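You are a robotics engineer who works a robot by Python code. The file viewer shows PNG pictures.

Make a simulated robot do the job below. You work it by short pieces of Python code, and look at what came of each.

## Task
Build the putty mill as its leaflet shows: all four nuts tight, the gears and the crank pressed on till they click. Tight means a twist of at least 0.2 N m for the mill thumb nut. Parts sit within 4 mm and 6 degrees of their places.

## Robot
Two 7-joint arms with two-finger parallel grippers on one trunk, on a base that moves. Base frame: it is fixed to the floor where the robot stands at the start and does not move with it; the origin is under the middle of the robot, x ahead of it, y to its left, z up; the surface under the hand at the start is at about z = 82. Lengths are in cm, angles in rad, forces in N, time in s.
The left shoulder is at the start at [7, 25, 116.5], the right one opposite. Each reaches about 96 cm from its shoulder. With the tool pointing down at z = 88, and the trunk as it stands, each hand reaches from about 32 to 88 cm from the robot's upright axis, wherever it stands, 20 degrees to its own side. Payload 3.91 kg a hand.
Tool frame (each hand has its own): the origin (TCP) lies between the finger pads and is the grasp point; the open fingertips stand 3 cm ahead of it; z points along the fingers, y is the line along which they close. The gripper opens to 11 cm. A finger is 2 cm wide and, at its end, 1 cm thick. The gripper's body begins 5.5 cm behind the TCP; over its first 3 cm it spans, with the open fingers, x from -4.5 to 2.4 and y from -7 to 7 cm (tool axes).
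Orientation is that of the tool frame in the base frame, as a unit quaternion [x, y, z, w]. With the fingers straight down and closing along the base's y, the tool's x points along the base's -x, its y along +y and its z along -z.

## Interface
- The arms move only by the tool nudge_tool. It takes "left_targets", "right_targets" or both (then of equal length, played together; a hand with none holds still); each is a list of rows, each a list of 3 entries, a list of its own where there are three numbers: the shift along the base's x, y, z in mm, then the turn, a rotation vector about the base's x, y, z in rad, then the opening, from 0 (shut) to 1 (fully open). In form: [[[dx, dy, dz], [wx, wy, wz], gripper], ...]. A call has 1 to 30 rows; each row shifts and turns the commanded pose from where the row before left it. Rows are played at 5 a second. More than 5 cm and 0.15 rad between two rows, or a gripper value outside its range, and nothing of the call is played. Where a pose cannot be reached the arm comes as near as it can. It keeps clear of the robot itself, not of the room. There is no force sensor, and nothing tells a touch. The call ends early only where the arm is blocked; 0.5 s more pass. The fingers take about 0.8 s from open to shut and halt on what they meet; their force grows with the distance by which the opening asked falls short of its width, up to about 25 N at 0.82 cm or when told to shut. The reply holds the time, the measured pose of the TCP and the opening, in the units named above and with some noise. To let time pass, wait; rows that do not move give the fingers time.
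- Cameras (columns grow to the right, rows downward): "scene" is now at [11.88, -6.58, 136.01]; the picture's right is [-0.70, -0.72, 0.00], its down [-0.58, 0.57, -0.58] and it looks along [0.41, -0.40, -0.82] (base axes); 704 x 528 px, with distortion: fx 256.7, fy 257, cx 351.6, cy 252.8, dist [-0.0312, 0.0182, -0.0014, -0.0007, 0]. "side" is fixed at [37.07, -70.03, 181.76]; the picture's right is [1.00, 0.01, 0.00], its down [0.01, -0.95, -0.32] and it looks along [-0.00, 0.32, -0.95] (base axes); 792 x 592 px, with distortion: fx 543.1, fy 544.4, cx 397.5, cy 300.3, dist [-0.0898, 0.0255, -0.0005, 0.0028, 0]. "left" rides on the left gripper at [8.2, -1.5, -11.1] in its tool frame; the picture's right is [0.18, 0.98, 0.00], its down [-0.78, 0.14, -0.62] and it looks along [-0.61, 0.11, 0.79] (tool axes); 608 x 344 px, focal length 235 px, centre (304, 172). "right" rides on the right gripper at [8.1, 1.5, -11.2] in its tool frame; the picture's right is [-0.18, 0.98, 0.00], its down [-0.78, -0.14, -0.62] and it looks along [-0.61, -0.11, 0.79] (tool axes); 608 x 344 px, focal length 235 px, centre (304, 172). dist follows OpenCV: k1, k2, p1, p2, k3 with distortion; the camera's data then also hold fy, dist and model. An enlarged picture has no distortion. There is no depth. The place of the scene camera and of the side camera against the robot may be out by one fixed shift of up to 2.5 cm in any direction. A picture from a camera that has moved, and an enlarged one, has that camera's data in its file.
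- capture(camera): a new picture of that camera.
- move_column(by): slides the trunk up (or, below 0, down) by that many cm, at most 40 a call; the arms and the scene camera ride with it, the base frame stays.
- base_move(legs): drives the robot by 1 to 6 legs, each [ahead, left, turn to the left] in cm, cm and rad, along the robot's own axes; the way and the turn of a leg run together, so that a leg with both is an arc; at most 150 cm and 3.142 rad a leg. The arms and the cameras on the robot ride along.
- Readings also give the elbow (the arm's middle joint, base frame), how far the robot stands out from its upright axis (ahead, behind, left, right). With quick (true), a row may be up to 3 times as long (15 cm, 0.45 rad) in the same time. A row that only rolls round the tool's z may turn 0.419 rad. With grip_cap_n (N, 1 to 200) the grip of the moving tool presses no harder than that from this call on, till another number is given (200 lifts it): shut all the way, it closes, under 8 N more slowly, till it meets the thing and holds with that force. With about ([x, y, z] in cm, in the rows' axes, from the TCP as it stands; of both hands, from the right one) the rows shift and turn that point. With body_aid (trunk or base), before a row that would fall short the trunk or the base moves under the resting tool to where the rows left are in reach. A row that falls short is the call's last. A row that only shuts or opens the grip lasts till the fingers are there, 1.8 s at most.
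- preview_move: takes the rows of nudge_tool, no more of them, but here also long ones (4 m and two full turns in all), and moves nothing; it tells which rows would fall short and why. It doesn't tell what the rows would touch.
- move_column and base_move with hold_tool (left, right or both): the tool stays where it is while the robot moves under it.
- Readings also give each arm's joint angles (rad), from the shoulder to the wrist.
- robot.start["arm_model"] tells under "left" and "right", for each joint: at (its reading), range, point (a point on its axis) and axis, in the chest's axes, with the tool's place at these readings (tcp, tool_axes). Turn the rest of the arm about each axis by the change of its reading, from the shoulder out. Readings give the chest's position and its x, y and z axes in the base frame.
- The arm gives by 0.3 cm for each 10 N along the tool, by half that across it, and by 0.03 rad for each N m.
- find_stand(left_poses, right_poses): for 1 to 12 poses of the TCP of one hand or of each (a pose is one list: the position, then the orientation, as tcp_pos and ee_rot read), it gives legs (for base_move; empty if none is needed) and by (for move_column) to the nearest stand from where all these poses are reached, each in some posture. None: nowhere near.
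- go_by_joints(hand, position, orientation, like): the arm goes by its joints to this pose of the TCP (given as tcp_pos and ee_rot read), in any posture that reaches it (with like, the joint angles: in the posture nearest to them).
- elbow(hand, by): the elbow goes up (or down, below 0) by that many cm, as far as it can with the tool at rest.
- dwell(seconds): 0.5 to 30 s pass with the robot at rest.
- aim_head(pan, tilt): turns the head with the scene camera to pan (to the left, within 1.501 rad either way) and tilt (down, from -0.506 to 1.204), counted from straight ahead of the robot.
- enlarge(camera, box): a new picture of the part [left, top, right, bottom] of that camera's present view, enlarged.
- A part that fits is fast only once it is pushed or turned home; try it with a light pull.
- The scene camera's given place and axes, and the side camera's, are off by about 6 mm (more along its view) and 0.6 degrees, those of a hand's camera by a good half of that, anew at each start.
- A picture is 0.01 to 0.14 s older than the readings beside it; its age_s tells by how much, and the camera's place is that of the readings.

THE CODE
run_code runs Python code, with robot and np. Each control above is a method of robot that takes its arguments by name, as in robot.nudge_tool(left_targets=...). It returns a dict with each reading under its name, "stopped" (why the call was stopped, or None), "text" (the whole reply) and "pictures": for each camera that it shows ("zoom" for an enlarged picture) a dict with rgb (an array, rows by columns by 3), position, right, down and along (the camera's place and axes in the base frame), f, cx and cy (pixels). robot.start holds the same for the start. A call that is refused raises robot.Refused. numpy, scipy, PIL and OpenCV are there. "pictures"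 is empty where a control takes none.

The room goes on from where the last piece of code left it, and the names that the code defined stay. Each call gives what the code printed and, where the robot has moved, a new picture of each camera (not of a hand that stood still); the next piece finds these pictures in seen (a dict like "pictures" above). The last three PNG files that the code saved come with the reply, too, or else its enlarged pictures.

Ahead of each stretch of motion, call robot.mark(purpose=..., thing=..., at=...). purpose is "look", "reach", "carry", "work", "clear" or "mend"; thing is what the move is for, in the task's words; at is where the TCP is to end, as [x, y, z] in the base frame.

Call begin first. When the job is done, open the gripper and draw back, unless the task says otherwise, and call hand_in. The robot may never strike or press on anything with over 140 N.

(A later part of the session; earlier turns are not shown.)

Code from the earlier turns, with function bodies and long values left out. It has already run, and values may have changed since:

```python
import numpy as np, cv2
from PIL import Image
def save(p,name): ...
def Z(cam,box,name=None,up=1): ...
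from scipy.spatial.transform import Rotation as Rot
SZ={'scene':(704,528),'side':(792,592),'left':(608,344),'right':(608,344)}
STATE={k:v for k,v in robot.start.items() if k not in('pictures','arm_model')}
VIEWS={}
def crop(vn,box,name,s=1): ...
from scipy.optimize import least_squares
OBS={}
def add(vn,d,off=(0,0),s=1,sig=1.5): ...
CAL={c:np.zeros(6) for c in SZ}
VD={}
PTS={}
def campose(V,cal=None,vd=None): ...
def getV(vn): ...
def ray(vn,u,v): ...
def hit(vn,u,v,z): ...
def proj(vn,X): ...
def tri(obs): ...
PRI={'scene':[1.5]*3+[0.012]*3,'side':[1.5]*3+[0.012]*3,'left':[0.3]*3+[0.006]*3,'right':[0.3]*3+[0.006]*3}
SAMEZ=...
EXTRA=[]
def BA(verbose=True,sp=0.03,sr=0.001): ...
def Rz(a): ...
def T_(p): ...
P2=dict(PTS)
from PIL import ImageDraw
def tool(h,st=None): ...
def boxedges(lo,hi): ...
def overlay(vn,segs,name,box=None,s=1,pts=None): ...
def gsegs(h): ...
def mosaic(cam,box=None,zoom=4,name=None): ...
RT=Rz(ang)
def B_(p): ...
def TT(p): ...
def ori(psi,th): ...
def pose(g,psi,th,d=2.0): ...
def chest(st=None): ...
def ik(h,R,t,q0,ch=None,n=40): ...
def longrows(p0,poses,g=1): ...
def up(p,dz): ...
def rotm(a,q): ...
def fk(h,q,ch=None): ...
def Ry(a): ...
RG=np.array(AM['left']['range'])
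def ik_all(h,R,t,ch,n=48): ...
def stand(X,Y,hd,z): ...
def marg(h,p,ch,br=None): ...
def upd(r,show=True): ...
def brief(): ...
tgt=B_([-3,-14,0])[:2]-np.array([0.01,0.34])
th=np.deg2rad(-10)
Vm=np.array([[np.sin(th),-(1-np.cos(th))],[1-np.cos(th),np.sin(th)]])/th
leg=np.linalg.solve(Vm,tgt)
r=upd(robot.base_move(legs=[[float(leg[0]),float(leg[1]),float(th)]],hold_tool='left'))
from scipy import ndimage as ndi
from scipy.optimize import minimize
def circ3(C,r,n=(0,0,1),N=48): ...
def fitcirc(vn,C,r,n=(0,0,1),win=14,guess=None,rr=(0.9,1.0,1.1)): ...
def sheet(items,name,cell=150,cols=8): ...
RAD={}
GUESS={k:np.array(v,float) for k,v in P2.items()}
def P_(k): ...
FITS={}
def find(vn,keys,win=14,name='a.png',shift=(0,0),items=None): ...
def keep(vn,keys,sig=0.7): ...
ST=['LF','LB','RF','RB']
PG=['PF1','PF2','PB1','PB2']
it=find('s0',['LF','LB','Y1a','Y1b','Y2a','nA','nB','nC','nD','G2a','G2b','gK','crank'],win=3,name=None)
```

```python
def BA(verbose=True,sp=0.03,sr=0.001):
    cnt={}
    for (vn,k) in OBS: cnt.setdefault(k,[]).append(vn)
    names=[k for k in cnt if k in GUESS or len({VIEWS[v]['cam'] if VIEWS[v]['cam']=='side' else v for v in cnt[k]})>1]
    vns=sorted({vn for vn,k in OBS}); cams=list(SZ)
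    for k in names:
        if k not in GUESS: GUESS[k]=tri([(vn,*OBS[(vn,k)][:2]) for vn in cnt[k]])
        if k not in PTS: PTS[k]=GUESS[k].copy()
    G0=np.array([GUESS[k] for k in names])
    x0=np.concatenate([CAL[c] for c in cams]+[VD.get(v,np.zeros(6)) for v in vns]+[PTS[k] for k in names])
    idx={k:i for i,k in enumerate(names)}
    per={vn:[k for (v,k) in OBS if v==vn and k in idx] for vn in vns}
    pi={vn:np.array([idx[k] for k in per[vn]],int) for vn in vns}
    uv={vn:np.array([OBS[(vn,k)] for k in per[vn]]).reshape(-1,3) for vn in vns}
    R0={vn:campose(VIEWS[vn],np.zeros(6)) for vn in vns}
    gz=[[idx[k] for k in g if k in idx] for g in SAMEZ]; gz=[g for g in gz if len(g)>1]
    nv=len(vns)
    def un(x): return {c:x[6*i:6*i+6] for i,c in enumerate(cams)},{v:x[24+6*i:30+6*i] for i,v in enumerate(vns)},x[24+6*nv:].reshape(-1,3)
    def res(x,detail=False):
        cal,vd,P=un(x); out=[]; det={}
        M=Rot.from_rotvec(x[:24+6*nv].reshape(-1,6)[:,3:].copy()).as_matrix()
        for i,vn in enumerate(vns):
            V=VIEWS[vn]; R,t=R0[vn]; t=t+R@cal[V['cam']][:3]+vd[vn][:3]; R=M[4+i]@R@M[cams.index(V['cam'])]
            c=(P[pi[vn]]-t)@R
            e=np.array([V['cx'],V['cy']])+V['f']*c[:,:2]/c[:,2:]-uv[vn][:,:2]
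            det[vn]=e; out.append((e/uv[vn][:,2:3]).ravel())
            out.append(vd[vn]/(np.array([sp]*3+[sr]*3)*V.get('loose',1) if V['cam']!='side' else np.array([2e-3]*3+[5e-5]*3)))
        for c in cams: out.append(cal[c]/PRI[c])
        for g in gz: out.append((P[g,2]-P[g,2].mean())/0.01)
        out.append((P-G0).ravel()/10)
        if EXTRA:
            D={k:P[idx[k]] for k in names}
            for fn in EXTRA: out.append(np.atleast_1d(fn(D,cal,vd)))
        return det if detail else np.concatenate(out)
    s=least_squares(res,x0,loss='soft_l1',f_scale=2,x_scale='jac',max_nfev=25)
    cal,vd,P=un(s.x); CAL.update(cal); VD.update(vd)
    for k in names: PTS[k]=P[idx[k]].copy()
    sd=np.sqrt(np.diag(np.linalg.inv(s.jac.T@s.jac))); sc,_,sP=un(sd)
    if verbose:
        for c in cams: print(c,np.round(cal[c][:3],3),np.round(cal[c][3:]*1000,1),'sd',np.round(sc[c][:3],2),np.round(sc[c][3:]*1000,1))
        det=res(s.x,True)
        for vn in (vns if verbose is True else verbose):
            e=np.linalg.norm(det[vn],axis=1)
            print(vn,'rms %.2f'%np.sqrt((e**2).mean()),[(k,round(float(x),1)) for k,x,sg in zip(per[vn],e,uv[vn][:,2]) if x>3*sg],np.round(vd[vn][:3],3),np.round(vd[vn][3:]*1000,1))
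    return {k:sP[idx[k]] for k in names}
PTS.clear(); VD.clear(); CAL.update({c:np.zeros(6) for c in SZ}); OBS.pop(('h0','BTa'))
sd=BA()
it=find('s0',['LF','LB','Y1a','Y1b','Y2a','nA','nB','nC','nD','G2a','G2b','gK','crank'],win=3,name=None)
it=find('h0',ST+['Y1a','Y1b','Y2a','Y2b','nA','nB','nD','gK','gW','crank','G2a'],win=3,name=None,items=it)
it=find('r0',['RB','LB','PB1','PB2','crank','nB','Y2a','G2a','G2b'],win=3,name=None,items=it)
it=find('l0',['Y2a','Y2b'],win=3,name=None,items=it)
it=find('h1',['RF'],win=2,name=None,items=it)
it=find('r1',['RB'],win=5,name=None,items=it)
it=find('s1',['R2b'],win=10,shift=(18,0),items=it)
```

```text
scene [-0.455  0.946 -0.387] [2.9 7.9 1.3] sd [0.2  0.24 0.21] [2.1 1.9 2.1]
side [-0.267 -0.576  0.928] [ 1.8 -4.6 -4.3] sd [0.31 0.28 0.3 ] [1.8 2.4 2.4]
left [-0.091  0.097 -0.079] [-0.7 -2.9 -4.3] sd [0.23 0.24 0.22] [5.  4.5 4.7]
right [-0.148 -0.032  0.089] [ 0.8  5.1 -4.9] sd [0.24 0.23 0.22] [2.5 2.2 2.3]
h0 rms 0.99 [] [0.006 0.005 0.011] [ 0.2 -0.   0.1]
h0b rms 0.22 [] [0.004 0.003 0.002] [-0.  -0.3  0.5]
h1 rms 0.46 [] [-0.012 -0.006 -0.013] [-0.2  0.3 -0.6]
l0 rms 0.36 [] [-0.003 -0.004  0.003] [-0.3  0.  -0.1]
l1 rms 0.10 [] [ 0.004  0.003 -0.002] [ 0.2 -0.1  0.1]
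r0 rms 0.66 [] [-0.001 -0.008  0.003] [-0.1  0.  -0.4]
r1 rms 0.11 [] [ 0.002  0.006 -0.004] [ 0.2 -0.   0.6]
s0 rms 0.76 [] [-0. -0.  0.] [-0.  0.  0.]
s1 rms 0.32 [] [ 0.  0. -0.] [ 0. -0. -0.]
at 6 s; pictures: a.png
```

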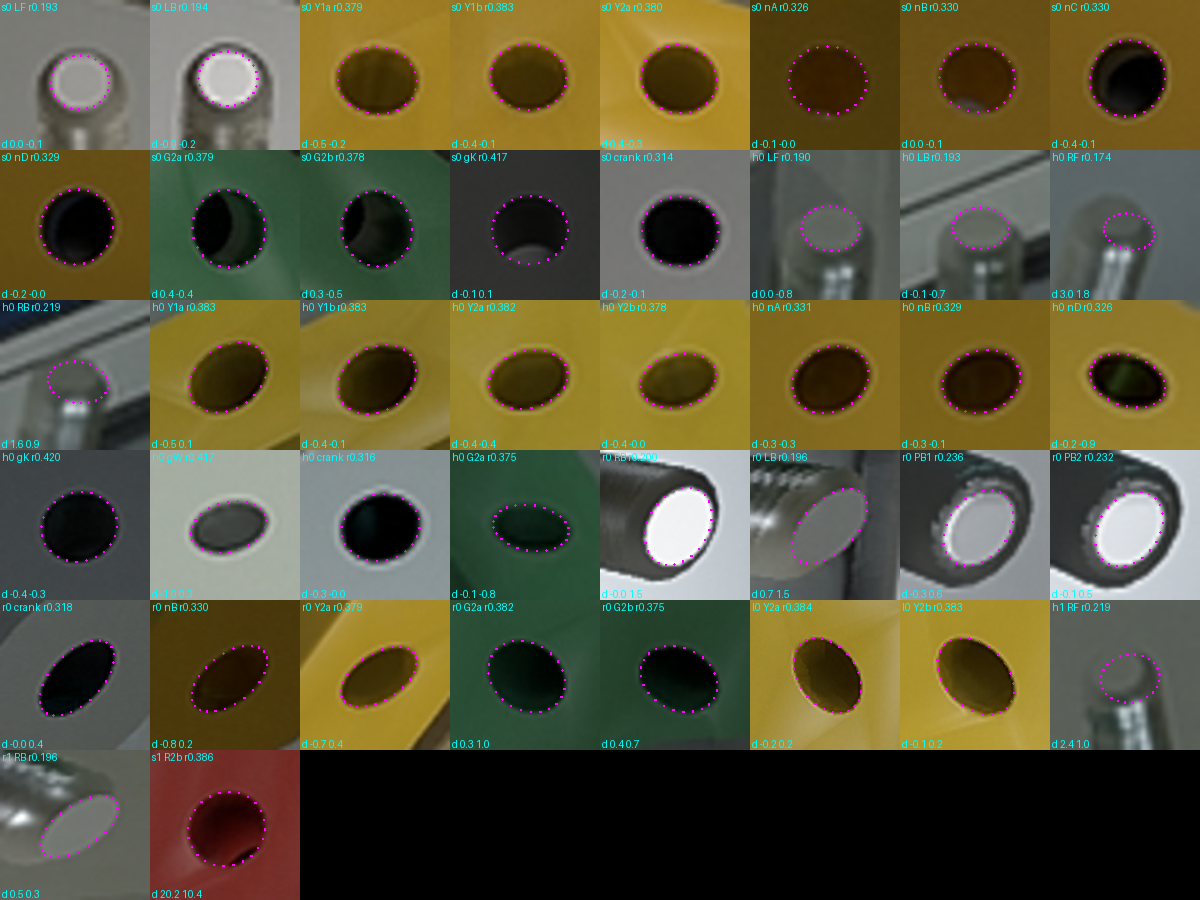

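```python
for vn,k,F in it:
    if (vn,k) not in(('h0','RF'),('h0','RB'),('h1','RF')): keep(vn,[k],0.5)
GUESS['R2b']=hit('s1',*FITS[('s1','R2b')]['uv'],83.3)
sd=BA()
def showpts(keys): print('; '.join('%s %s'%(k,np.round(TT(PTS[k]),2)) for k in keys))
showpts(PTS)
from scipy.spatial.transform import Slerp
CMD={h:tool(h) for h in('left','right')}; GRIP={'left':1.0,'right':1.0}
def traj(h,wps,v=4.2,w=0.135,T=2.0):
    """wps: (pose, grip or None, speed or None)"""
    R0,t0=CMD[h]; g0=GRIP[h]; ts=[0]; Rs=[R0]; Ps=[t0]; Gs=[g0]
    for wp in wps:
        (R,t),g,vv=(list(wp)+[None,None])[:3]; g=Gs[-1] if g is None else g; vv=v if vv is None else vv
        ts.append(ts[-1]+max(np.linalg.norm(t-Ps[-1])/vv,Rot.from_matrix(R@Rs[-1].T).magnitude()/w,0.05)); Rs.append(R); Ps.append(t); Gs.append(g)
    n=int(np.ceil(ts[-1]+T-0.3)); ts=np.array(ts)*(n-T)/ts[-1] if n-T>ts[-1] else np.array(ts); Ps=np.array(Ps); S=Slerp(ts,Rot.from_matrix(Rs)); out=[]
    for i in range(1,n+1):
        tt=np.clip(np.linspace(i-T,i,11),0,ts[-1]) if i<n else np.array([ts[-1]])
        out.append((S(tt).mean().as_matrix(),np.array([np.interp(tt,ts,Ps[:,j]).mean() for j in range(3)]),float(np.interp(tt,ts,Gs).mean())))
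    return out
def torows(h,tr):
    R0,t0=CMD[h]; rows=[]
    for R,t,g in tr:
        rows.append([[float(x) for x in (t-t0)*10],[float(x) for x in Rot.from_matrix(R@R0.T).as_rotvec()],float(np.clip(g,0,1))]); R0,t0=R,t
    return rows
def play(**trs):
    kw={k:trs.pop(k) for k in list(trs) if k not in('left','right')}
    n=max(len(t) for t in trs.values()); trs={h:t+[t[-1]]*(n-len(t)) for h,t in trs.items()}
    for i in range(0,n,30):
        r=robot.nudge_tool(**{h+'_targets':torows(h,t[i:i+30]) for h,t in trs.items()},**kw); upd(r,False)
        for h,t in trs.items(): R,p,g=t[i:i+30][-1]; CMD[h]=(R,p); GRIP[h]=g
        if r.get('stopped'): print(r['text']); break
    for h in trs:
        R,t=tool(h); print('t',r['t'],h,'tcpT',np.round(TT(t),2),'err mm',np.round(TT(t-CMD[h][1])*10,2),'mrad',np.round(TT(Rot.from_matrix(R@CMD[h][0].T).as_rotvec())*1000,1),'w',STATE[h+'_gripper_width'],'q',np.round(STATE[h+'_joint angles'],2),'chest z',STATE['chest position'][2])
    return r
def hold(h,g,n=1): return [(CMD[h][0],CMD[h][1],g)]*n
# clearance model (table axes)
def boxpts(lo,hi,step=0.8):
    ax=[np.linspace(l,u,max(2,int(np.ceil((u-l)/step))+1)) for l,u in zip(lo,hi)]
    G=np.stack(np.meshgrid(*ax,indexing='ij'),-1).reshape(-1,3); return G[((G==lo)|(G==hi)).any(1)]
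def cylpts(r,z0,z1): return np.array([[r*np.cos(a),r*np.sin(a),z] for a in np.linspace(0,6.283,24,endpoint=False) for z in np.arange(z0,z1+.01,1)])
def gpts(h,g):
    w=g*11/2; s=1 if h=='right' else -1
    cam=boxpts((-1.4,-1.4,-2.6),(1.4,1.4,0.1))@Ry(-0.66).T+[8.15,1.5*s,-11.15]
    body=np.vstack([boxpts((-2.4,-6.4,-7.5),(2.4,6.4,-5.5)),boxpts((-2.4,-6.6,-11),(2.4,6.6,-7.5)),boxpts((-4.5,-2.5,-11),(-2.4,2.5,-6.5)),cylpts(3.7,-15,-11),cylpts(5,-24,-15),cam,boxpts((3,0.7*s-.8,-13.3),(8,0.7*s+.8,-12))])
    f=np.vstack([boxpts((-1,w,0.5),(1,w+1,3),0.5),boxpts((-1.1,w,-5.5),(1.1,w+1.5,0.5),0.5)]); return body,np.vstack([f,f*[1,-1,1]])
OB={}
def setbox(k,c,size,yaw=0,R=None): OB[k]=(np.array(c,float),np.array(size)/2,Rz(np.deg2rad(yaw)) if R is None else R)
def sdf(k,P):
    c,hs,R=OB[k]; q=np.abs((P-c)@R)-hs; return np.linalg.norm(np.maximum(q,0),axis=1)+np.minimum(q.max(1),0)
def check(h,tr,lim=2.0,skip=(),held=None):
    best={}; prev=(CMD[h][0],CMD[h][1],GRIP[h]); q=np.array(STATE[h+'_joint angles']); mm=9
    for i,(R,t,g) in enumerate(tr):
        q,e=ik(h,R,t,q); _,_,P,_=fk(h,q); m=np.minimum(q-RG[:,0],RG[:,1]-q); 
        if m.min()<mm: mm=m.min(); mj=(int(m.argmin())+1,i)
        b,f=gpts(h,g); parts={'body':(b@R.T+t,0),'fing':(f@R.T+t,0),'fore':(np.linspace(P[3],P[5],14),5.5)}
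        if held is not None: parts['held']=(held@R.T+t,0)
        for pn,(X,rad) in parts.items():
            X=X@RT
            for k in OB:
                if k in skip: continue
                d=sdf(k,X).min()-rad
                if d<lim and d<best.get((pn,k),(9,))[0]: best[(pn,k)]=(round(float(d),2),i)
    print(h,len(tr),'rows; near:',best,'| joint margin %.2f'%mm,mj,'end q',np.round(q,2))
def pair(a,b):
    A,Bb=TT(PTS[a]),TT(PTS[b]); d=Bb-A; return (A+Bb)/2,np.rad2deg(np.arctan2(d[1],d[0])),np.linalg.norm(d)
for k in('G1','G2','Y1','Y2','R1','R2'): print(k,pair(k+'a',k+'b'))
print(pair('LF','LB'),pair('RF','RB'),pair('LF','RF'))
```

```text
scene [-0.458  0.934 -0.398] [3.1 7.3 2.1] sd [0.18 0.22 0.2 ] [1.5 1.5 1.9]
side [-0.41  -0.609  0.917] [ 1.7 -2.7 -4.1] sd [0.26 0.24 0.28] [1.1 1.6 2.2]
left [-0.085  0.153 -0.057] [-1.2 -3.1 -4.5] sd [0.23 0.24 0.22] [4.9 4.4 4.3]
right [-0.127 -0.093  0.065] [-1.4  5.  -3.9] sd [0.23 0.23 0.22] [1.6 1.6 2. ]
h0 rms 0.97 [] [0.009 0.007 0.006] [ 0.3 -0.1 -0.1]
h0b rms 0.30 [] [0.004 0.004 0.004] [-0.2 -0.3  0.5]
h1 rms 0.45 [] [-0.015 -0.009 -0.01 ] [-0.1  0.4 -0.4]
l0 rms 0.41 [] [-0.004 -0.003  0.003] [-0.3  0.1 -0.1]
l1 rms 0.12 [] [ 0.005  0.003 -0.002] [ 0.1 -0.1  0.2]
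r0 rms 0.50 [] [-0.007 -0.011  0.009] [-0.3 -0.2 -0.4]
r1 rms 0.17 [] [ 0.008  0.009 -0.01 ] [0.3 0.1 0.6]
s0 rms 0.70 [] [ 0. -0. -0.] [-0. -0.  0.]
s1 rms 0.31 [] [-0.  0.  0.] [0. 0. 0.]
LF [ 40.11 -22.38  94.94]; LB [ 45.3  -22.38  94.94]; PF1 [ 37.25 -27.17  84.78]; PF2 [ 37.25 -29.96  84.78]; CLB [ 51.51 -16.68  82.82]; gK [36.86 -9.26 82.66]; crank [ 44.04 -10.69  82.73]; nA [46.12  1.   82.54]; nB [53.15 -6.35 82.54]; Y1a [44.76 11.17 85.72]; Y1b [44.93  5.99 85.72]; Y2a [59.46 -6.8  85.72]; WTa [35.14 10.06 87.31]; WTb [31.3   6.27 87.31]; WTc [37.95 -0.3  87.31]; WTd [41.67  3.44 87.31]; lfBL [ 55.59 -10.92  82.  ]; lfBR [ 55.06 -52.75  82.  ]; lfTL [ 70.56 -11.11 107.85]; lfTR [ 70.07 -52.93 107.85]; R1a [ 30.36 -12.24  83.29]; R1b [ 30.55 -17.43  83.29]; R2a [ 29.85 -32.5   83.29]; G1a [ 31.92 -52.54  85.41]; G1b [ 30.45 -57.51  85.41]; nC [ 38.17 -49.49  82.55]; nD [ 39.49 -55.63  82.55]; BTa [ 43.11 -47.99  87.27]; BTb [ 48.27 -46.72  87.27]; BTc [ 50.49 -55.77  87.27]; BTd [ 45.35 -57.03  87.27]; G2a [ 61.29 -56.95  85.41]; G2b [ 66.29 -58.28  85.41]; knob [48.06 -8.16 85.95]; stR [ 74.25 -53.    81.51]; RB [ 45.33 -34.73  94.94]; RF [ 40.13 -34.74  94.94]; PB1 [ 48.2  -27.15  84.78]; PB2 [ 48.21 -29.93  84.78]; CRB [ 51.59 -40.37  82.82]; Y2b [64.64 -6.88 85.71]; gW [76.41 -3.41 82.66]; stL [ 74.8  -11.17  81.61]; rkA [54.24 -1.   81.64]; rkB [54.9  13.82 81.96]; R2b [ 29.97 -37.7   83.29]
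G1 (array([ 31.183, -55.025,  85.408]), np.float64(-106.49070892407137), np.float64(5.190273216867723))
G2 (array([ 63.789, -57.618,  85.408]), np.float64(-14.855056706322575), np.float64(5.179510466363872))
Y1 (array([44.848,  8.581, 85.715]), np.float64(-88.15242442635919), np.float64(5.179506432900872))
Y2 (array([62.047, -6.842, 85.715]), np.float64(-0.916224897578107), np.float64(5.18166180943911))
R1 (array([ 30.458, -14.833,  83.287]), np.float64(-87.93006625045993), np.float64(5.192248164454152))
R2 (array([ 29.907, -35.098,  83.287]), np.float64(-88.69170056727924), np.float64(5.2008220584663505))
(array([ 42.704, -22.38 ,  94.944]), np.float64(0.08869777904103378), np.float64(5.187172140516631)) (array([ 42.731, -34.734,  94.942]), np.float64(0.10862041953260933), np.float64(5.1924730896225695)) (array([ 40.123, -28.562,  94.942]), np.float64(-89.8909625595503), np.float64(12.355085568917454))
at 6 s; pictures: none, as the robot has not moved
```

```python
TZ=81.45
setbox('table',(53,-15,TZ-2),(55,96,4)); setbox('table2',(53,-115,TZ-2),(55,100,4)); setbox('wall',(87,-30,110),(10,300,100))
setbox('leaf',(62.95,-31.95,94.9),(0.5,42.2,30.2),R=Rz(-0.012)@Ry(np.deg2rad(30)))
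setbox('leafbase',(65,-32,TZ+.15),(19.5,42,0.3)); setbox('leafprop',(66,-32,88),(12,8,14))
setbox('plate',(42.72,-28.55,82.1),(17.7,23.8,1.4))
for k in ST: setbox(k,TT(PTS[k])-[0,0,6],(.6,.6,12))
for k in PG: setbox(k,TT(PTS[k])-[0,0,1],(.7,.7,2))
for k,hh in dict(G1=4,G2=4,Y1=4.3,Y2=4.3,R1=1.9,R2=1.9).items():
    c,a,_=pair(k+'a',k+'b'); setbox(k,c-[0,0,hh/2],(8.2,2,hh),a)
for k in('nA','nB','nC','nD'): setbox(k,TT(PTS[k])-[0,0,.55],(2.4,2.4,1.1))
for k in('gK','gW'): setbox(k,TT(PTS[k])-[0,0,.6],(4.5,4.5,1.2))
setbox('BT',(46.8,-51.9,84.8),(5.3,9.3,6.6),14); setbox('WT',(36.5,4.87,84.4),(5.3,9.3,5.9),44.5)
setbox('rack',(62,6.6,84),(16,15.5,5.5),-2.5); setbox('crank',(46,-9.4,82.1),(7,2,1.4),32); setbox('knob',(48.06,-8.16,83.7),(1.8,1.8,4.6))
setbox('O1',(72.2,-57.9,82.1),(4.6,1.5,1.4),55); setbox('O2',(77.5,-54.4,82.1),(4.6,1.5,1.4),104)
c,a,_=pair('G1a','G1b'); pg=pose(c-[0,0,1.3],a+90,30); pre=up(pg,5)
tr=traj('right',[(up(pg,10),1),(pre,1,2.5)]); check('right',tr); check('right',[(*pg,1)])
pl=pose([42.7,-22.38,82.82+4-1.3],-90,30)
for dz in(13,8,4,2,0): check('right',[(*up(pl,dz),0.75)],lim=3)
robot.mark(purpose='reach',thing='green block',at=list(pg[1]))
r=play(right=tr)
```

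```text
right 9 rows; near: {} | joint margin 0.30 (6, 7) end q [-0.11  1.32 -0.25  2.03  1.58 -1.71  0.88]
right 1 rows; near: {('fing', 'table'): (1.29, 0), ('fing', 'G1'): (1.4, 0)} | joint margin 0.33 (6, 0) end q [-0.08  1.24 -0.34  1.95  1.48 -1.68  0.84]
right 1 rows; near: {('fing', 'LF'): (2.53, 0), ('fing', 'LB'): (2.53, 0)} | joint margin 0.00 (2, 0) end q [-0.95  2.57  0.5   2.22  2.01 -0.23  2.65]
right 1 rows; near: {('fing', 'LF'): (1.24, 0), ('fing', 'LB'): (1.23, 0)} | joint margin 0.00 (2, 0) end q [-1.1   2.57  0.51  2.17  1.65 -0.19  2.92]
right 1 rows; near: {('body', 'LF'): (2.65, 0), ('body', 'LB'): (2.65, 0), ('fing', 'LF'): (1.24, 0), ('fing', 'LB'): (1.23, 0)} | joint margin 0.00 (1, 0) end q [-1.15  2.57  0.51  2.12  1.5  -0.16  3.  ]
right 1 rows; near: {('body', 'LF'): (1.39, 0), ('body', 'LB'): (1.4, 0), ('body', 'RF'): (2.24, 0), ('body', 'RB'): (2.23, 0), ('fing', 'LF'): (1.24, 0), ('fing', 'LB'): (1.23, 0)} | joint margin 0.00 (1, 0) end q [-1.15  2.57  0.5   2.09  1.47 -0.14  3.  ]
right 1 rows; near: {('body', 'LF'): (1.37, 0), ('body', 'LB'): (1.38, 0), ('body', 'RF'): (1.66, 0), ('body', 'RB'): (1.65, 0), ('fing', 'table'): (2.7, 0), ('fing', 'plate'): (1.35, 0), ('fing', 'LF'): (1.24, 0), ('fing', 'LB'): (1.23, 0)} | joint margin 0.00 (1, 0) end q [-1.15  2.57  0.39  2.08  2.86  0.06  1.67]
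t 8.7 right tcpT [ 31.91 -55.33  90.84] err mm [-2.35 -0.18  0.  ] mrad [ 1.  -0.4 -1.9] w 11.01 q [-0.09  1.38 -0.3   2.05  1.62 -1.64  0.88] chest z 125.86
at 9 s; pictures: scene, right, side
```

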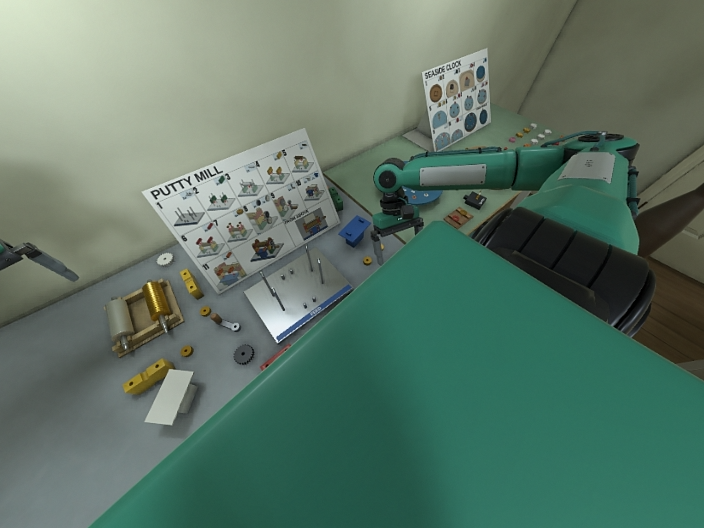

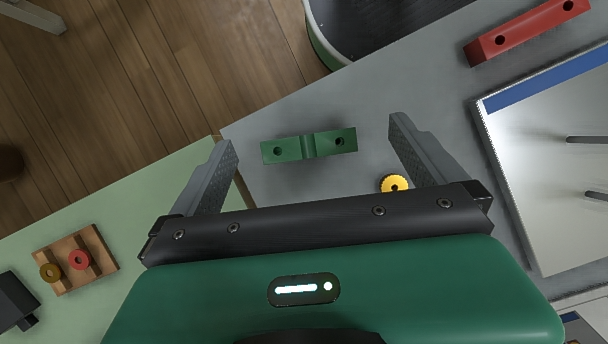

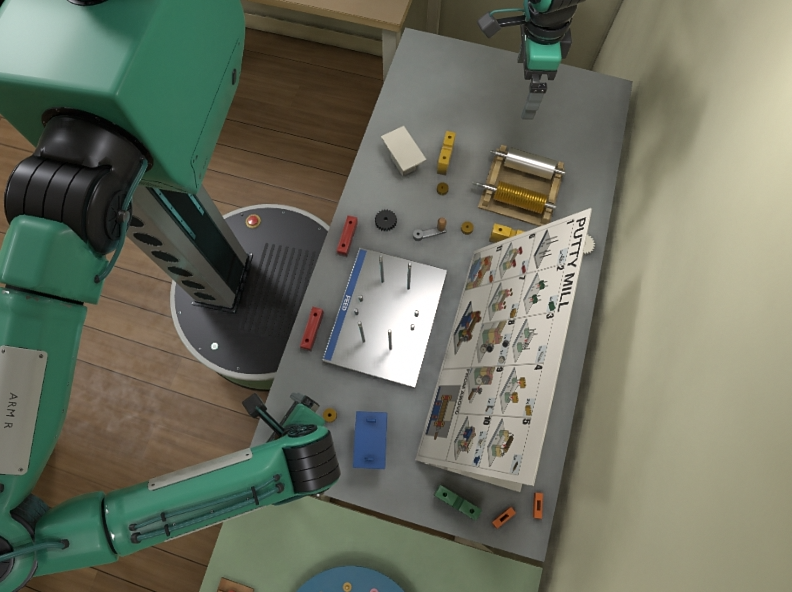

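```python
def look(cam,name,keys,zoom=5,pad=14):
    p=robot.capture(camera=cam)['pictures'][cam]; p=dict(p); p['cam']=cam
    W,H=SZ[cam]; U=proj(p,np.array([P_(k) if isinstance(k,str) else k for k in keys])); U=U[(U[:,0]>0)&(U[:,0]<W)&(U[:,1]>0)&(U[:,1]<H)]
    return mosaic(cam,[*(U.min(0)-pad),*(U.max(0)+pad)],zoom,name)
look('right','r2',['G1a','G1b','R2a','R2b','nC','RF'],pad=25)
it=find('r2',['G1a','G1b','R2a','R2b','nC'],win=25)
crop('r2',(0,0,*VIEWS['r2']['rgb'].shape[1::-1]),'b.png',0.7)
```

```text
at 9 s; pictures: a.png, b.png
```

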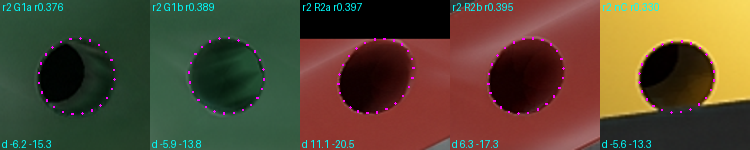

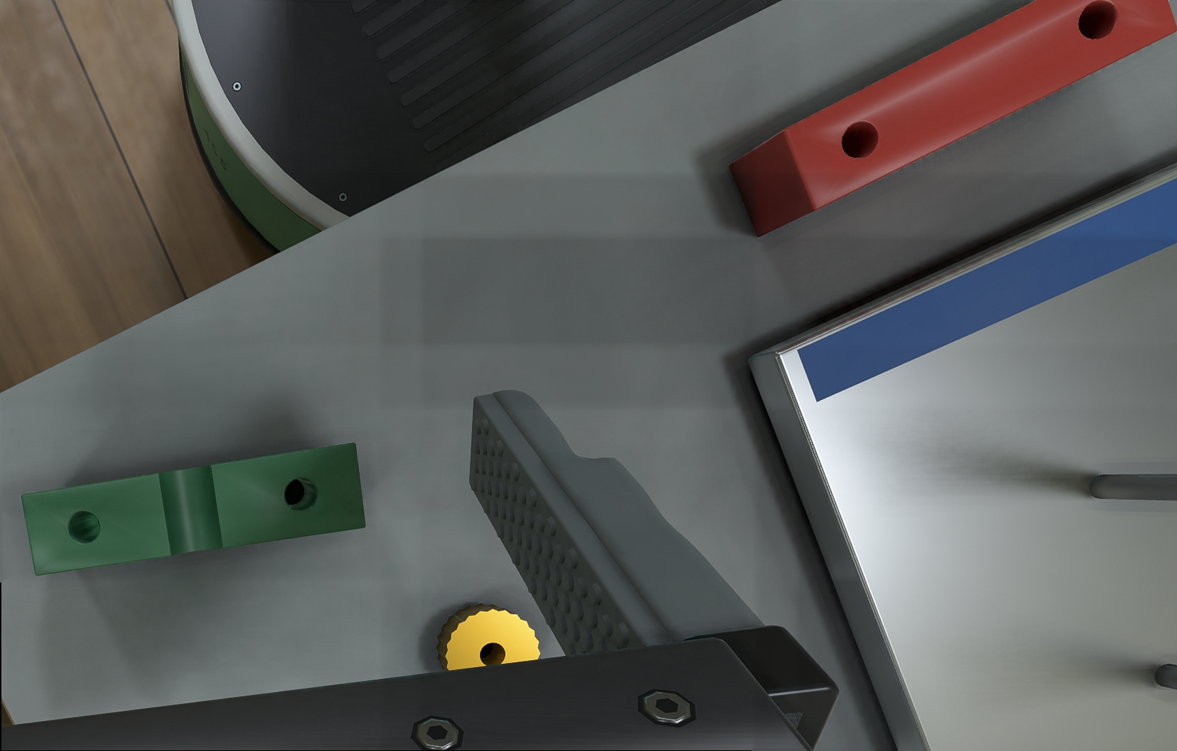

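```python
keep('r2',['G1a','G1b','R2a','R2b','nC'],0.6)
sd=BA(['r0','r1','r2']); showpts(['G1a','G1b','R2a','R2b','LF','RF','nC'])
mosaic('right',[165,100,470,250],5,'r2f'); VD['r2f']=VD['r2']
# nominal mounts from the readings
MOUNT={}
for h,vn in(('right','r0'),('left','l0')):
    L=[]
    for v,V in VIEWS.items():
        if V['cam']==h:
            R,t=tool(h,V['state']); Rc,tc=campose(V,np.zeros(6)); L.append((R.T@Rc,R.T@(tc-t)))
    print(h,np.array([l[1] for l in L]))
    MOUNT[h]=(Rot.from_matrix([l[0] for l in L]).mean().as_matrix(),np.mean([l[1] for l in L],0)); print(MOUNT[h])
def toolv(vn):
    V,vd=getV(vn); Rc,tc=campose(V,np.zeros(6),vd); Rm,tm=MOUNT[V['cam']]; R=Rc@Rm.T; return R,tc-R@tm
R,t=toolv('r2f')
S=[([R@a+t,R@b+t],'cyan') for lo,hi in(((-1,5.5,-2),(1,6.5,3)),((-1,-6.5,-2),(1,-5.5,3))) for a,b in boxedges(lo,hi)]
overlay('r2f',S,'a.png')
```

```text
scene [-0.505  0.945 -0.703] [2.9 7.3 1.9] sd [0.14 0.17 0.12] [1.4 1.4 1.7]
side [-0.5   -0.874  0.809] [ 1.9 -2.9 -4.2] sd [0.17 0.16 0.25] [1.1 1.4 1.9]
left [ 0.064  0.229 -0.291] [-1.  -2.4 -3.7] sd [0.2  0.19 0.19] [4.7 4.2 4.2]
right [ 0.057 -0.044 -0.223] [-1.1  5.2 -3.9] sd [0.17 0.12 0.15] [1.5 1.4 1.8]
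r0 rms 0.51 [] [-0.005 -0.005 -0.   ] [-0.3 -0.1 -0.3]
r1 rms 0.18 [] [-0.     0.01  -0.012] [0.3 0.4 0.8]
r2 rms 0.14 [] [ 0.008 -0.01   0.009] [-0.2 -0.4 -0.3]
G1a [ 31.77 -52.35  85.68]; G1b [ 30.3  -57.32  85.69]; R2a [ 29.77 -32.41  83.9 ]; R2b [ 29.89 -37.59  83.9 ]; LF [ 39.95 -22.22  95.22]; RF [ 39.97 -34.57  95.21]; nC [ 38.01 -49.3   82.83]
right [[  8.172   1.43  -11.154]
 [  8.25    1.479 -11.255]
 [  8.293   1.482 -11.388]
 [  8.293   1.482 -11.388]]
(array([[-0.177, -0.775, -0.606],
       [ 0.984, -0.141, -0.108],
       [-0.002, -0.616,  0.788]]), array([  8.252,   1.468, -11.296]))
left [[  8.242  -1.558 -11.107]
 [  8.279  -1.462 -11.129]]
(array([[ 0.179, -0.776, -0.605],
       [ 0.984,  0.141,  0.11 ],
       [-0.   , -0.615,  0.788]]), array([  8.261,  -1.51 , -11.118]))
at 9 s; pictures: a.png
```

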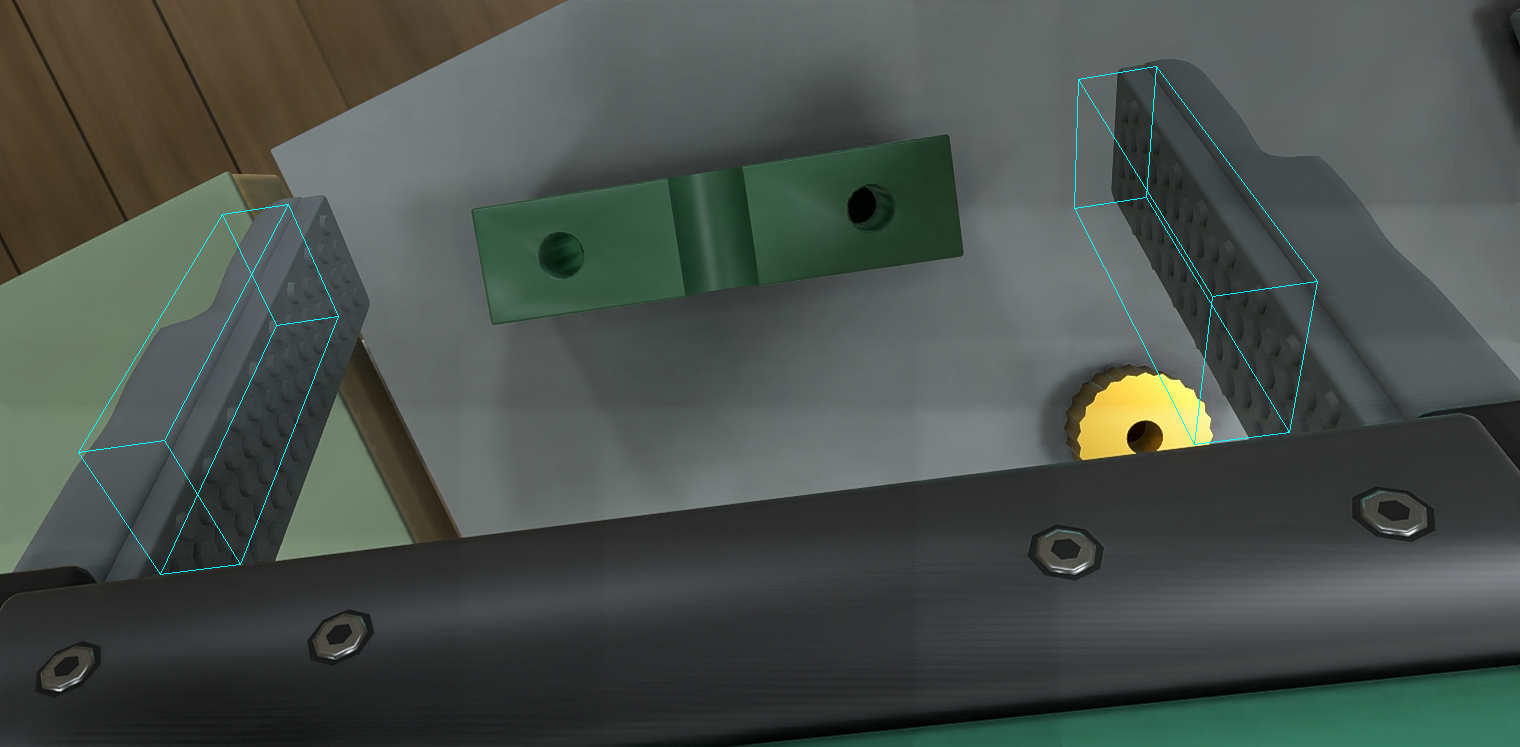

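```python
mosaic('left',[130,95,470,250],5,'l1f'); VD['l1f']=VD['l1']
R,t=toolv('l1f')
S=[([R@a+t,R@b+t],'cyan') for lo,hi in(((-1,5.5,-2),(1,6.5,3)),((-1,-6.5,-2),(1,-5.5,3))) for a,b in boxedges(lo,hi)]
overlay('l1f',S,'a.png')
def toolray(vn,u,v):
    R,t=toolv(vn); o,d=ray(vn,u,v); return R.T@(o-t),R.T@d
for uv in[(68,668),(339,636),(1066,551),(1394,511)]:
    o,d=toolray('r2f',*uv); print(o+d*(2.3-o[0])/d[0])
for uv in[(1118,70),(1112,194),(326,196),(370,303)]:
    o,d=toolray('r2f',*uv); print(o+d*(3-o[2])/d[2])
```

```text
[ 2.3   -4.079 -6.143]
[ 2.3   -2.022 -6.142]
[ 2.3    3.018 -6.147]
[ 2.3    5.095 -6.135]
[1.04  6.005 3.   ]
[-0.857  6.015  3.   ]
[ 1.033 -4.935  3.   ]
[-0.843 -4.949  3.   ]
at 9 s; pictures: a.png
```

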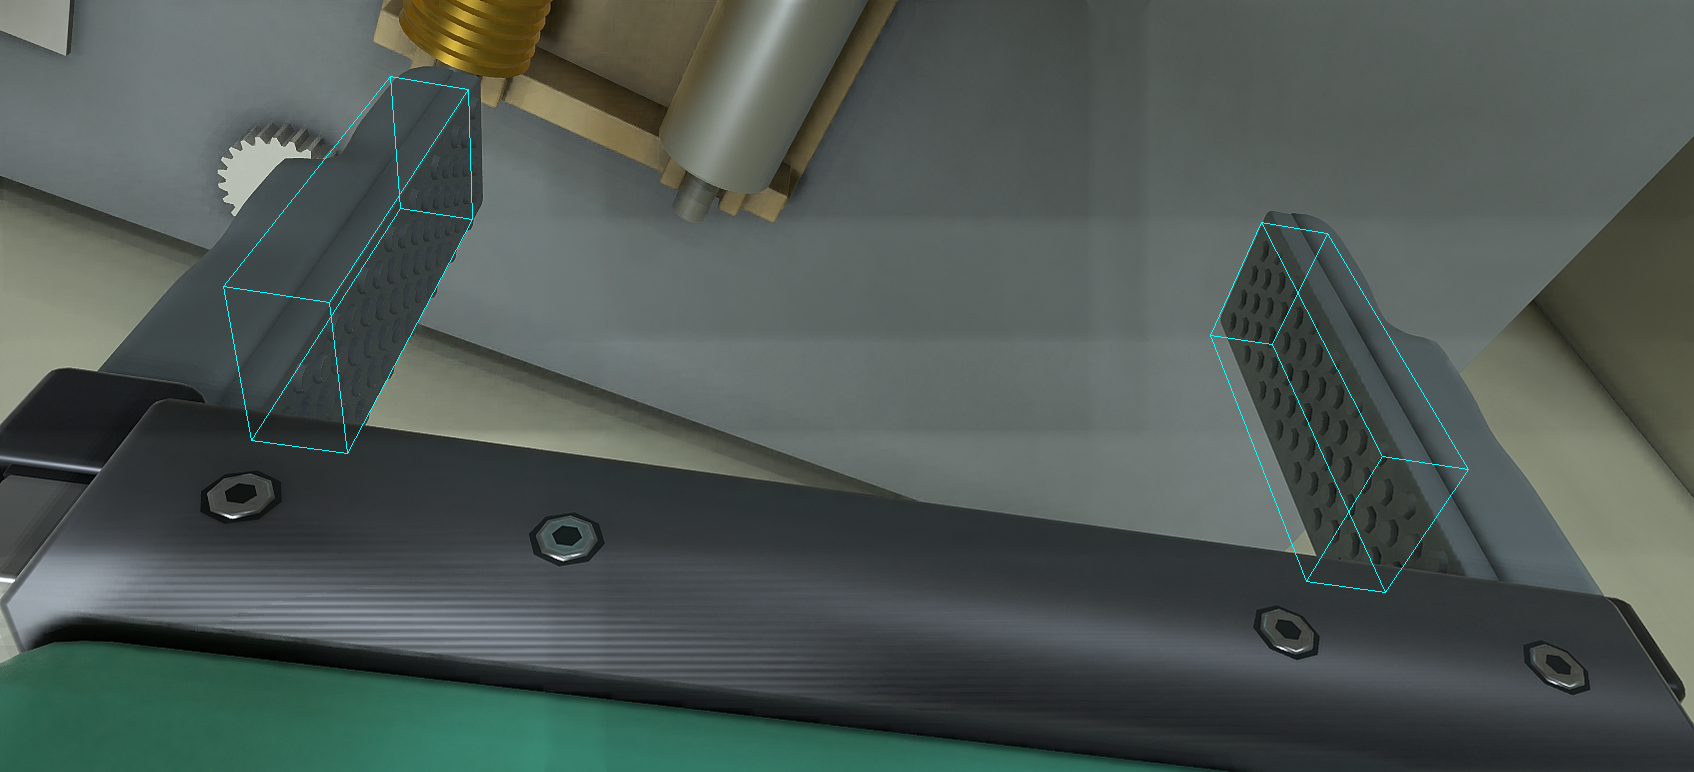

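```python
MOUNT['right']=(MOUNT['right'][0],np.array([8.2,1.48,-11.2])); MOUNT['left']=(MOUNT['left'][0],np.array([8.22,-1.5,-11.15]))
def dirs(vn,uvs):
    V=VIEWS[vn]; return np.array([[(u-V['cx'])/V['f'],(v-V['cy'])/V['f'],1] for u,v in uvs])
GM={'right':(dirs('r2f',[(68,668),(339,636),(1066,551),(1394,511)]),dirs('r2f',[(326,196),(370,303),(1118,70),(1112,194)])),
    'left':(dirs('l1f',[(240,495),(566,538),(1288,630),(1556,665)]),dirs('l1f',[(482,78),(483,200),(1268,213),(1220,319)]))}
def gmarks(h,cal):
    Rm,tm=MOUNT[h]; o=tm+Rm@cal[:3]; R=Rm@Rot.from_rotvec(cal[3:]).as_matrix()
    d=GM[h][0]@R.T; S=o+d*((2.3-o[0])/d[:,0])[:,None]; d=GM[h][1]@R.T; Pd=o+d*((3-o[2])/d[:,2])[:,None]
    return S,Pd
def ex_grip(D,cal,vd):
    out=[]; SS=[]
    for h in('right','left'):
        S,Pd=gmarks(h,cal[h]); SS.append((S,Pd))
        out+=[S[:,1].mean()/0.06,(S[:,1].mean()-Pd[:,1].mean())/0.025,Pd[:,0].mean()/0.08,(Pd[2:,1].mean()-Pd[:2,1].mean()-11.0)/0.06,(S[0,2]-S[3,2])/0.015,(Pd[2:,0].mean()-Pd[:2,0].mean())/0.03]
    out+=[(SS[0][0][:,2].mean()-SS[1][0][:,2].mean())/0.08,(np.ptp(SS[0][0][:,1])-np.ptp(SS[1][0][:,1]))/0.1]
    return np.array(out)
EXTRA[:]=[ex_grip]
sd=BA(); showpts(['G1a','G1b','R2a','R2b','LF','LB','RF','RB','nC','CLB'])
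for h in('right','left'): print(h,*gmarks(h,CAL[h]),sep='\n')
for vn in('r0','r1','r2'):
    R,t=toolv(vn); print(vn,TT(t),TT(VIEWS[vn]['state']['right_tcp_pos']))
print(TT(CMD['right'][1]))
```

```text
scene [-0.299  0.697 -0.853] [2.7 7.8 2.3] sd [0.09 0.09 0.08] [1.3 1.1 1.2]
side [-0.477 -0.579  0.305] [ 2.1 -3.4 -3.4] sd [0.13 0.11 0.12] [1.  1.3 1.1]
left [-0.059  0.44  -0.37 ] [ 2.2 -5.  -4.2] sd [0.06 0.06 0.07] [2.8 2.3 1.1]
right [-0.338  0.124 -0.347] [-0.8  4.7 -3.4] sd [0.07 0.05 0.06] [1.3 1.1 0.9]
h0 rms 0.97 [] [0.011 0.022 0.   ] [ 0.6 -0.  -0.1]
h0b rms 0.29 [] [0.005 0.004 0.004] [-0.1 -0.3  0.5]
h1 rms 0.43 [] [-0.021 -0.023 -0.004] [-0.4  0.4 -0.5]
l0 rms 0.41 [] [-0.006 -0.006  0.006] [-0.4  0.1 -0.2]
l1 rms 0.11 [] [ 0.003 -0.    -0.001] [ 0.  -0.1  0.1]
r0 rms 0.51 [] [-0.017  0.004  0.003] [ 0.1  0.2 -0.1]
r1 rms 0.19 [] [-0.008 -0.    -0.006] [-0.1  0.6  0.7]
r2 rms 0.12 [] [ 0.037 -0.001 -0.002] [-0.1 -0.9 -0.5]
s0 rms 0.71 [] [ 0. -0. -0.] [-0. -0. -0.]
s1 rms 0.31 [] [-0.  0.  0.] [0. 0. 0.]
G1a [ 31.77 -52.74  85.76]; G1b [ 30.29 -57.73  85.76]; R2a [ 29.78 -32.74  84.  ]; R2b [ 29.9  -37.93  84.  ]; LF [ 40.   -22.52  95.33]; LB [ 45.2  -22.51  95.33]; RF [ 40.02 -34.9   95.32]; RB [ 45.23 -34.9   95.32]; nC [ 38.04 -49.68  82.91]; CLB [ 51.42 -16.81  83.18]
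right
[[ 2.3   -4.442 -6.272]
 [ 2.3   -2.396 -6.272]
 [ 2.3    2.617 -6.28 ]
 [ 2.3    4.68  -6.269]]
[[ 0.955 -5.374  3.   ]
 [-0.935 -5.39   3.   ]
 [ 0.954  5.642  3.   ]
 [-0.956  5.651  3.   ]]
left
[[ 2.3   -4.597 -6.263]
 [ 2.3   -2.532 -6.269]
 [ 2.3    2.493 -6.252]
 [ 2.3    4.538 -6.254]]
[[ 0.951 -5.525  3.   ]
 [-0.91  -5.548  3.   ]
 [ 0.922  5.486  3.   ]
 [-0.947  5.476  3.   ]]
r0 [ 52.727 -45.119 111.199] [ 52.714 -45.083 111.25 ]
r1 [ 41.126 -67.906 111.192] [ 41.18  -67.874 111.14 ]
r2 [ 31.97  -55.31   91.047] [ 31.907 -55.327  90.84 ]
[ 32.142 -55.309  90.84 ]
at 9 s; pictures: none, as the robot has not moved
```

```python
def toolv(vn):
    V,vd=getV(vn); h=V['cam']; Rc,tc=campose(V,np.zeros(6),vd); Rm,tm=MOUNT[h]; R=Rc@Rm.T
    S,Pd=gmarks(h,CAL[h]); return R,tc-R@tm+R@[Pd[:,0].mean(),Pd[:,1].mean(),0]
OFF={h:(np.eye(3),np.zeros(3)) for h in CMD}
def sync(h,vn):
    R,t=toolv(vn); OFF[h]=(CMD[h][0]@R.T,CMD[h][1]-t); print('offset cmd-true mm',np.round(TT(OFF[h][1])*10,2),'mrad',np.round(TT(Rot.from_matrix(OFF[h][0]).as_rotvec())*1000,1))
def C(h,p): return OFF[h][0]@p[0],p[1]+OFF[h][1]
def now(h):
    p=dict(robot.capture(camera=h)['pictures'][h]); p['cam']=h; return toolv(p)
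for k in OB:
    c,hs,R=OB[k]; OB[k]=(c+[-0.1,-0.15,0.4],hs,R)
sync('right','r2')
c,a,_=pair('G1a','G1b'); pg=pose(c-[0,0,1.3],a+90,30)
tr=traj('right',[(C('right',pg),0.9,2.5)]); check('right',tr)
r=play(right=tr)
R,t=now('right'); print('true-target mm',TT(t-pg[1])*10)
r=play(right=hold('right',0.0))
R,t=now('right'); print('true-target mm',TT(t-pg[1])*10)
```

```text
offset cmd-true mm [ 1.38 -1.27 -2.09] mrad [-1.8  1.4  1.5]
right 4 rows; near: {('fing', 'G1'): (0.69, 3), ('fing', 'table'): (1.02, 3)} | joint margin 0.34 (6, 0) end q [-0.06  1.26 -0.38  1.95  1.5  -1.66  0.83]
t 10.2 right tcpT [ 32.   -55.54  86.18] err mm [-1.32  1.02  1.95] mrad [-0.9  0.2  4.5] w 9.92 q [-0.07  1.28 -0.38  1.97  1.51 -1.64  0.84] chest z 125.86
true-target mm [-1.897  1.346 -0.028]
t 11.3 right tcpT [ 31.98 -55.55  86.18] err mm [-1.51  0.97  1.95] mrad [ 3.3  0.7 -3.1] w 7.95 q [-0.08  1.28 -0.37  1.97  1.51 -1.64  0.84] chest z 125.86
true-target mm [-2.08   1.403 -0.013]
at 11 s; pictures: scene, right, side
```

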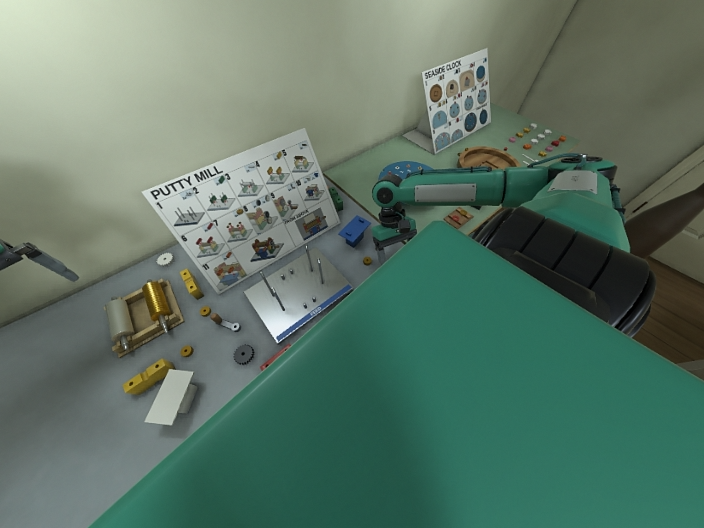

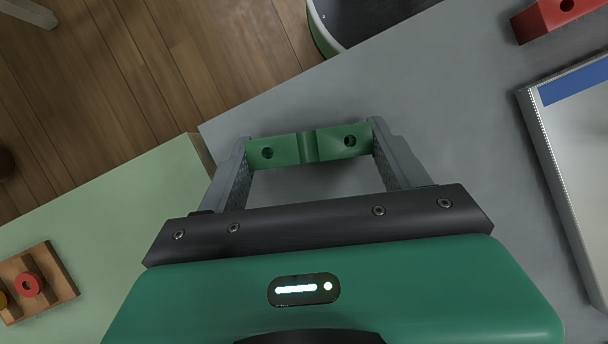

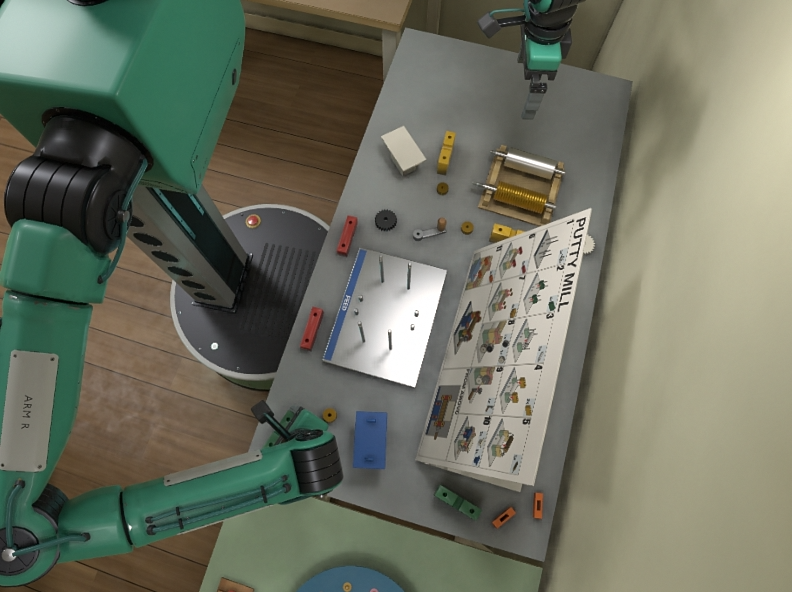

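```python
look('right','r3',['G1a','G1b','R2b',B_([33.9,-40.4,83.2])],pad=25)
it=find('r3',['G1a','G1b','R2b'],win=25)
for vn in('r0','r1','r2','r3'):
    V=VIEWS[vn]; R,t=tool('right',V['state']); Rc,tc=campose(V,np.zeros(6)); print(vn,R.T@(tc-t),Rot.from_matrix(R.T@Rc@MOUNT['right'][0].T).as_rotvec()*1000, 'fk',fk('right',V['state']['right_joint angles'],chest(V['state']))[1]-t)
print(STATE['text'])
for k in('G1a','G1b'): print(TT(hit('r3',*FITS[('r3',k)]['uv'],PTS[k][2])),TT(PTS[k]))
```

```text
r0 [  8.172   1.43  -11.154] [-0.952  0.54   0.444] fk [-0.372  0.154  0.17 ]
r1 [  8.25    1.479 -11.255] [ 1.107 -0.703  1.797] fk [-0.352  0.203  0.203]
r2 [  8.293   1.482 -11.388] [-0.077  0.082 -1.121] fk [-0.198  0.156  0.313]
r3 [  8.379   1.533 -11.103] [5.722 2.191 1.62 ] fk [-0.346  0.151  0.109]
t: 11.3
left_tcp_pos: [57.25, -4.45, 108.81]
left_ee_rot: [0.001, 1.0, 0.002, -0.001]
left_gripper_width: 11.02
left_joint angles: [1.548, 0.702, -1.487, 1.688, -1.581, 1.642, -1.984]
left_elbow: [40.29, 28.85, 125.23]
right_tcp_pos: [16.51, -61.93, 86.18]
right_ee_rot: [0.262, 0.929, 0.071, -0.25]
right_gripper_width: 7.95
right_joint angles: [-0.079, 1.285, -0.372, 1.974, 1.51, -1.635, 0.843]
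right_elbow: [-9.69, -76.92, 113.97]
right joints allow a turn about the tool's z of: [2.094, -3.84]
trunk travel left (down, up): [-69.5, 24.5]
robot x, y, heading: [-6.81, -13.27, -0.178]
stands out: [66.7, 29.0, 56.6, 71.4]
chest position: [-6.16, -13.35, 125.86]
chest axes: [[0.9849, -0.1731, -0.0032], [0.1731, 0.9849, 0.0009], [0.003, -0.0015, 1.0]]
head pan, tilt: [-0.773, 0.953]
[ 31.519 -52.619  85.761] [ 31.766 -52.736  85.761]
[ 30.048 -57.601  85.762] [ 30.294 -57.732  85.762]
at 11 s; pictures: a.png
```

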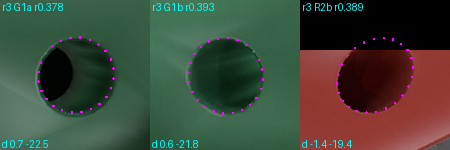

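```python
mosaic('right',[170,0,608,215],5,'r3w')
crop('r3w',(0,0,*VIEWS['r3w']['rgb'].shape[1::-1]),'a.png',0.7)
for i in range(3):
    p=robot.capture(camera='right')['pictures']['right']; print(p['position'],np.round(p['along'],4)*1000,np.round(p['right'],4)*1000,p['age_s'])
print(seen['right']['position'],seen['right']['along']*1000, VIEWS['r3']['position'])
```

```text
[ 15.88 -59.76  99.99] [  49.2 -162.1 -985.6] [644.3 759.1 -92.7] 0.037
[ 15.88 -59.76  99.99] [  49.2 -162.1 -985.6] [644.3 759.1 -92.7] 0.037
[ 15.88 -59.76  99.99] [  49.2 -162.1 -985.6] [644.3 759.1 -92.7] 0.037
[ 15.88 -59.76  99.99] [  49.2 -162.1 -985.6] [ 15.88 -59.76  99.99]
at 11 s; pictures: a.png
```

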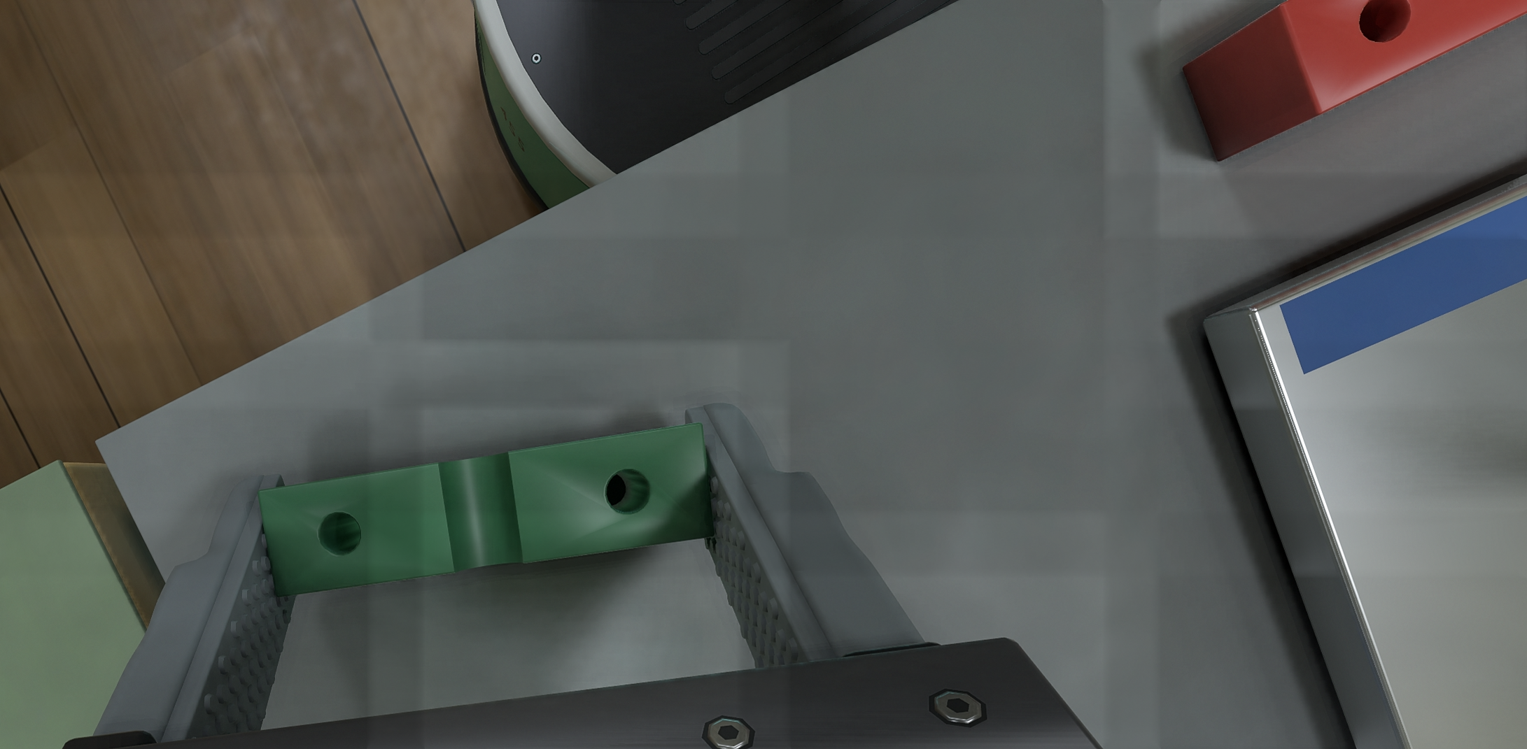

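```python
A=dict(screw=('r2',237/.7,86/.7),rt=('r2',815/.7,209/.7),rb1=('r2',731/.7,165/.7),rb2=('r2',760/.7,236/.7),s1=('r2',797/.7,350/.7),s2=('r2',817/.7,402/.7),tc=('r2f',271,150))
Bv=dict(screw=(536,58),rt=(1318,114),rb1=(1184,68),rb2=(1218,161),s1=(1280,306),s2=(1304,374),tc=(96,441))
zz=dict(screw=25,rt=84,rb1=81.85,rb2=81.85,s1=83.18,s2=83.18,tc=81.85)
for k in A:
    a=hit(*A[k],zz[k]); b=hit('r3w',Bv[k][0]/.7,Bv[k][1]/.7,zz[k]); print(k,TT(a),TT(b-a))
```

```text
screw [ -1.282 -39.734  25.   ] [-0.512  0.081  0.   ]
rt [ 30.884 -39.29   84.   ] [-0.202  0.019  0.   ]
rb1 [ 28.964 -39.287  81.85 ] [-0.211  0.033  0.   ]
rb2 [ 30.909 -39.237  81.85 ] [-0.234 -0.002  0.   ]
s1 [ 33.824 -40.188  83.18 ] [-0.214  0.058  0.   ]
s2 [ 35.217 -40.179  83.18 ] [-0.238  0.049  0.   ]
tc [ 25.713 -63.023  81.85 ] [-0.197  0.159  0.   ]
at 11 s; pictures: none, as the robot has not moved
```

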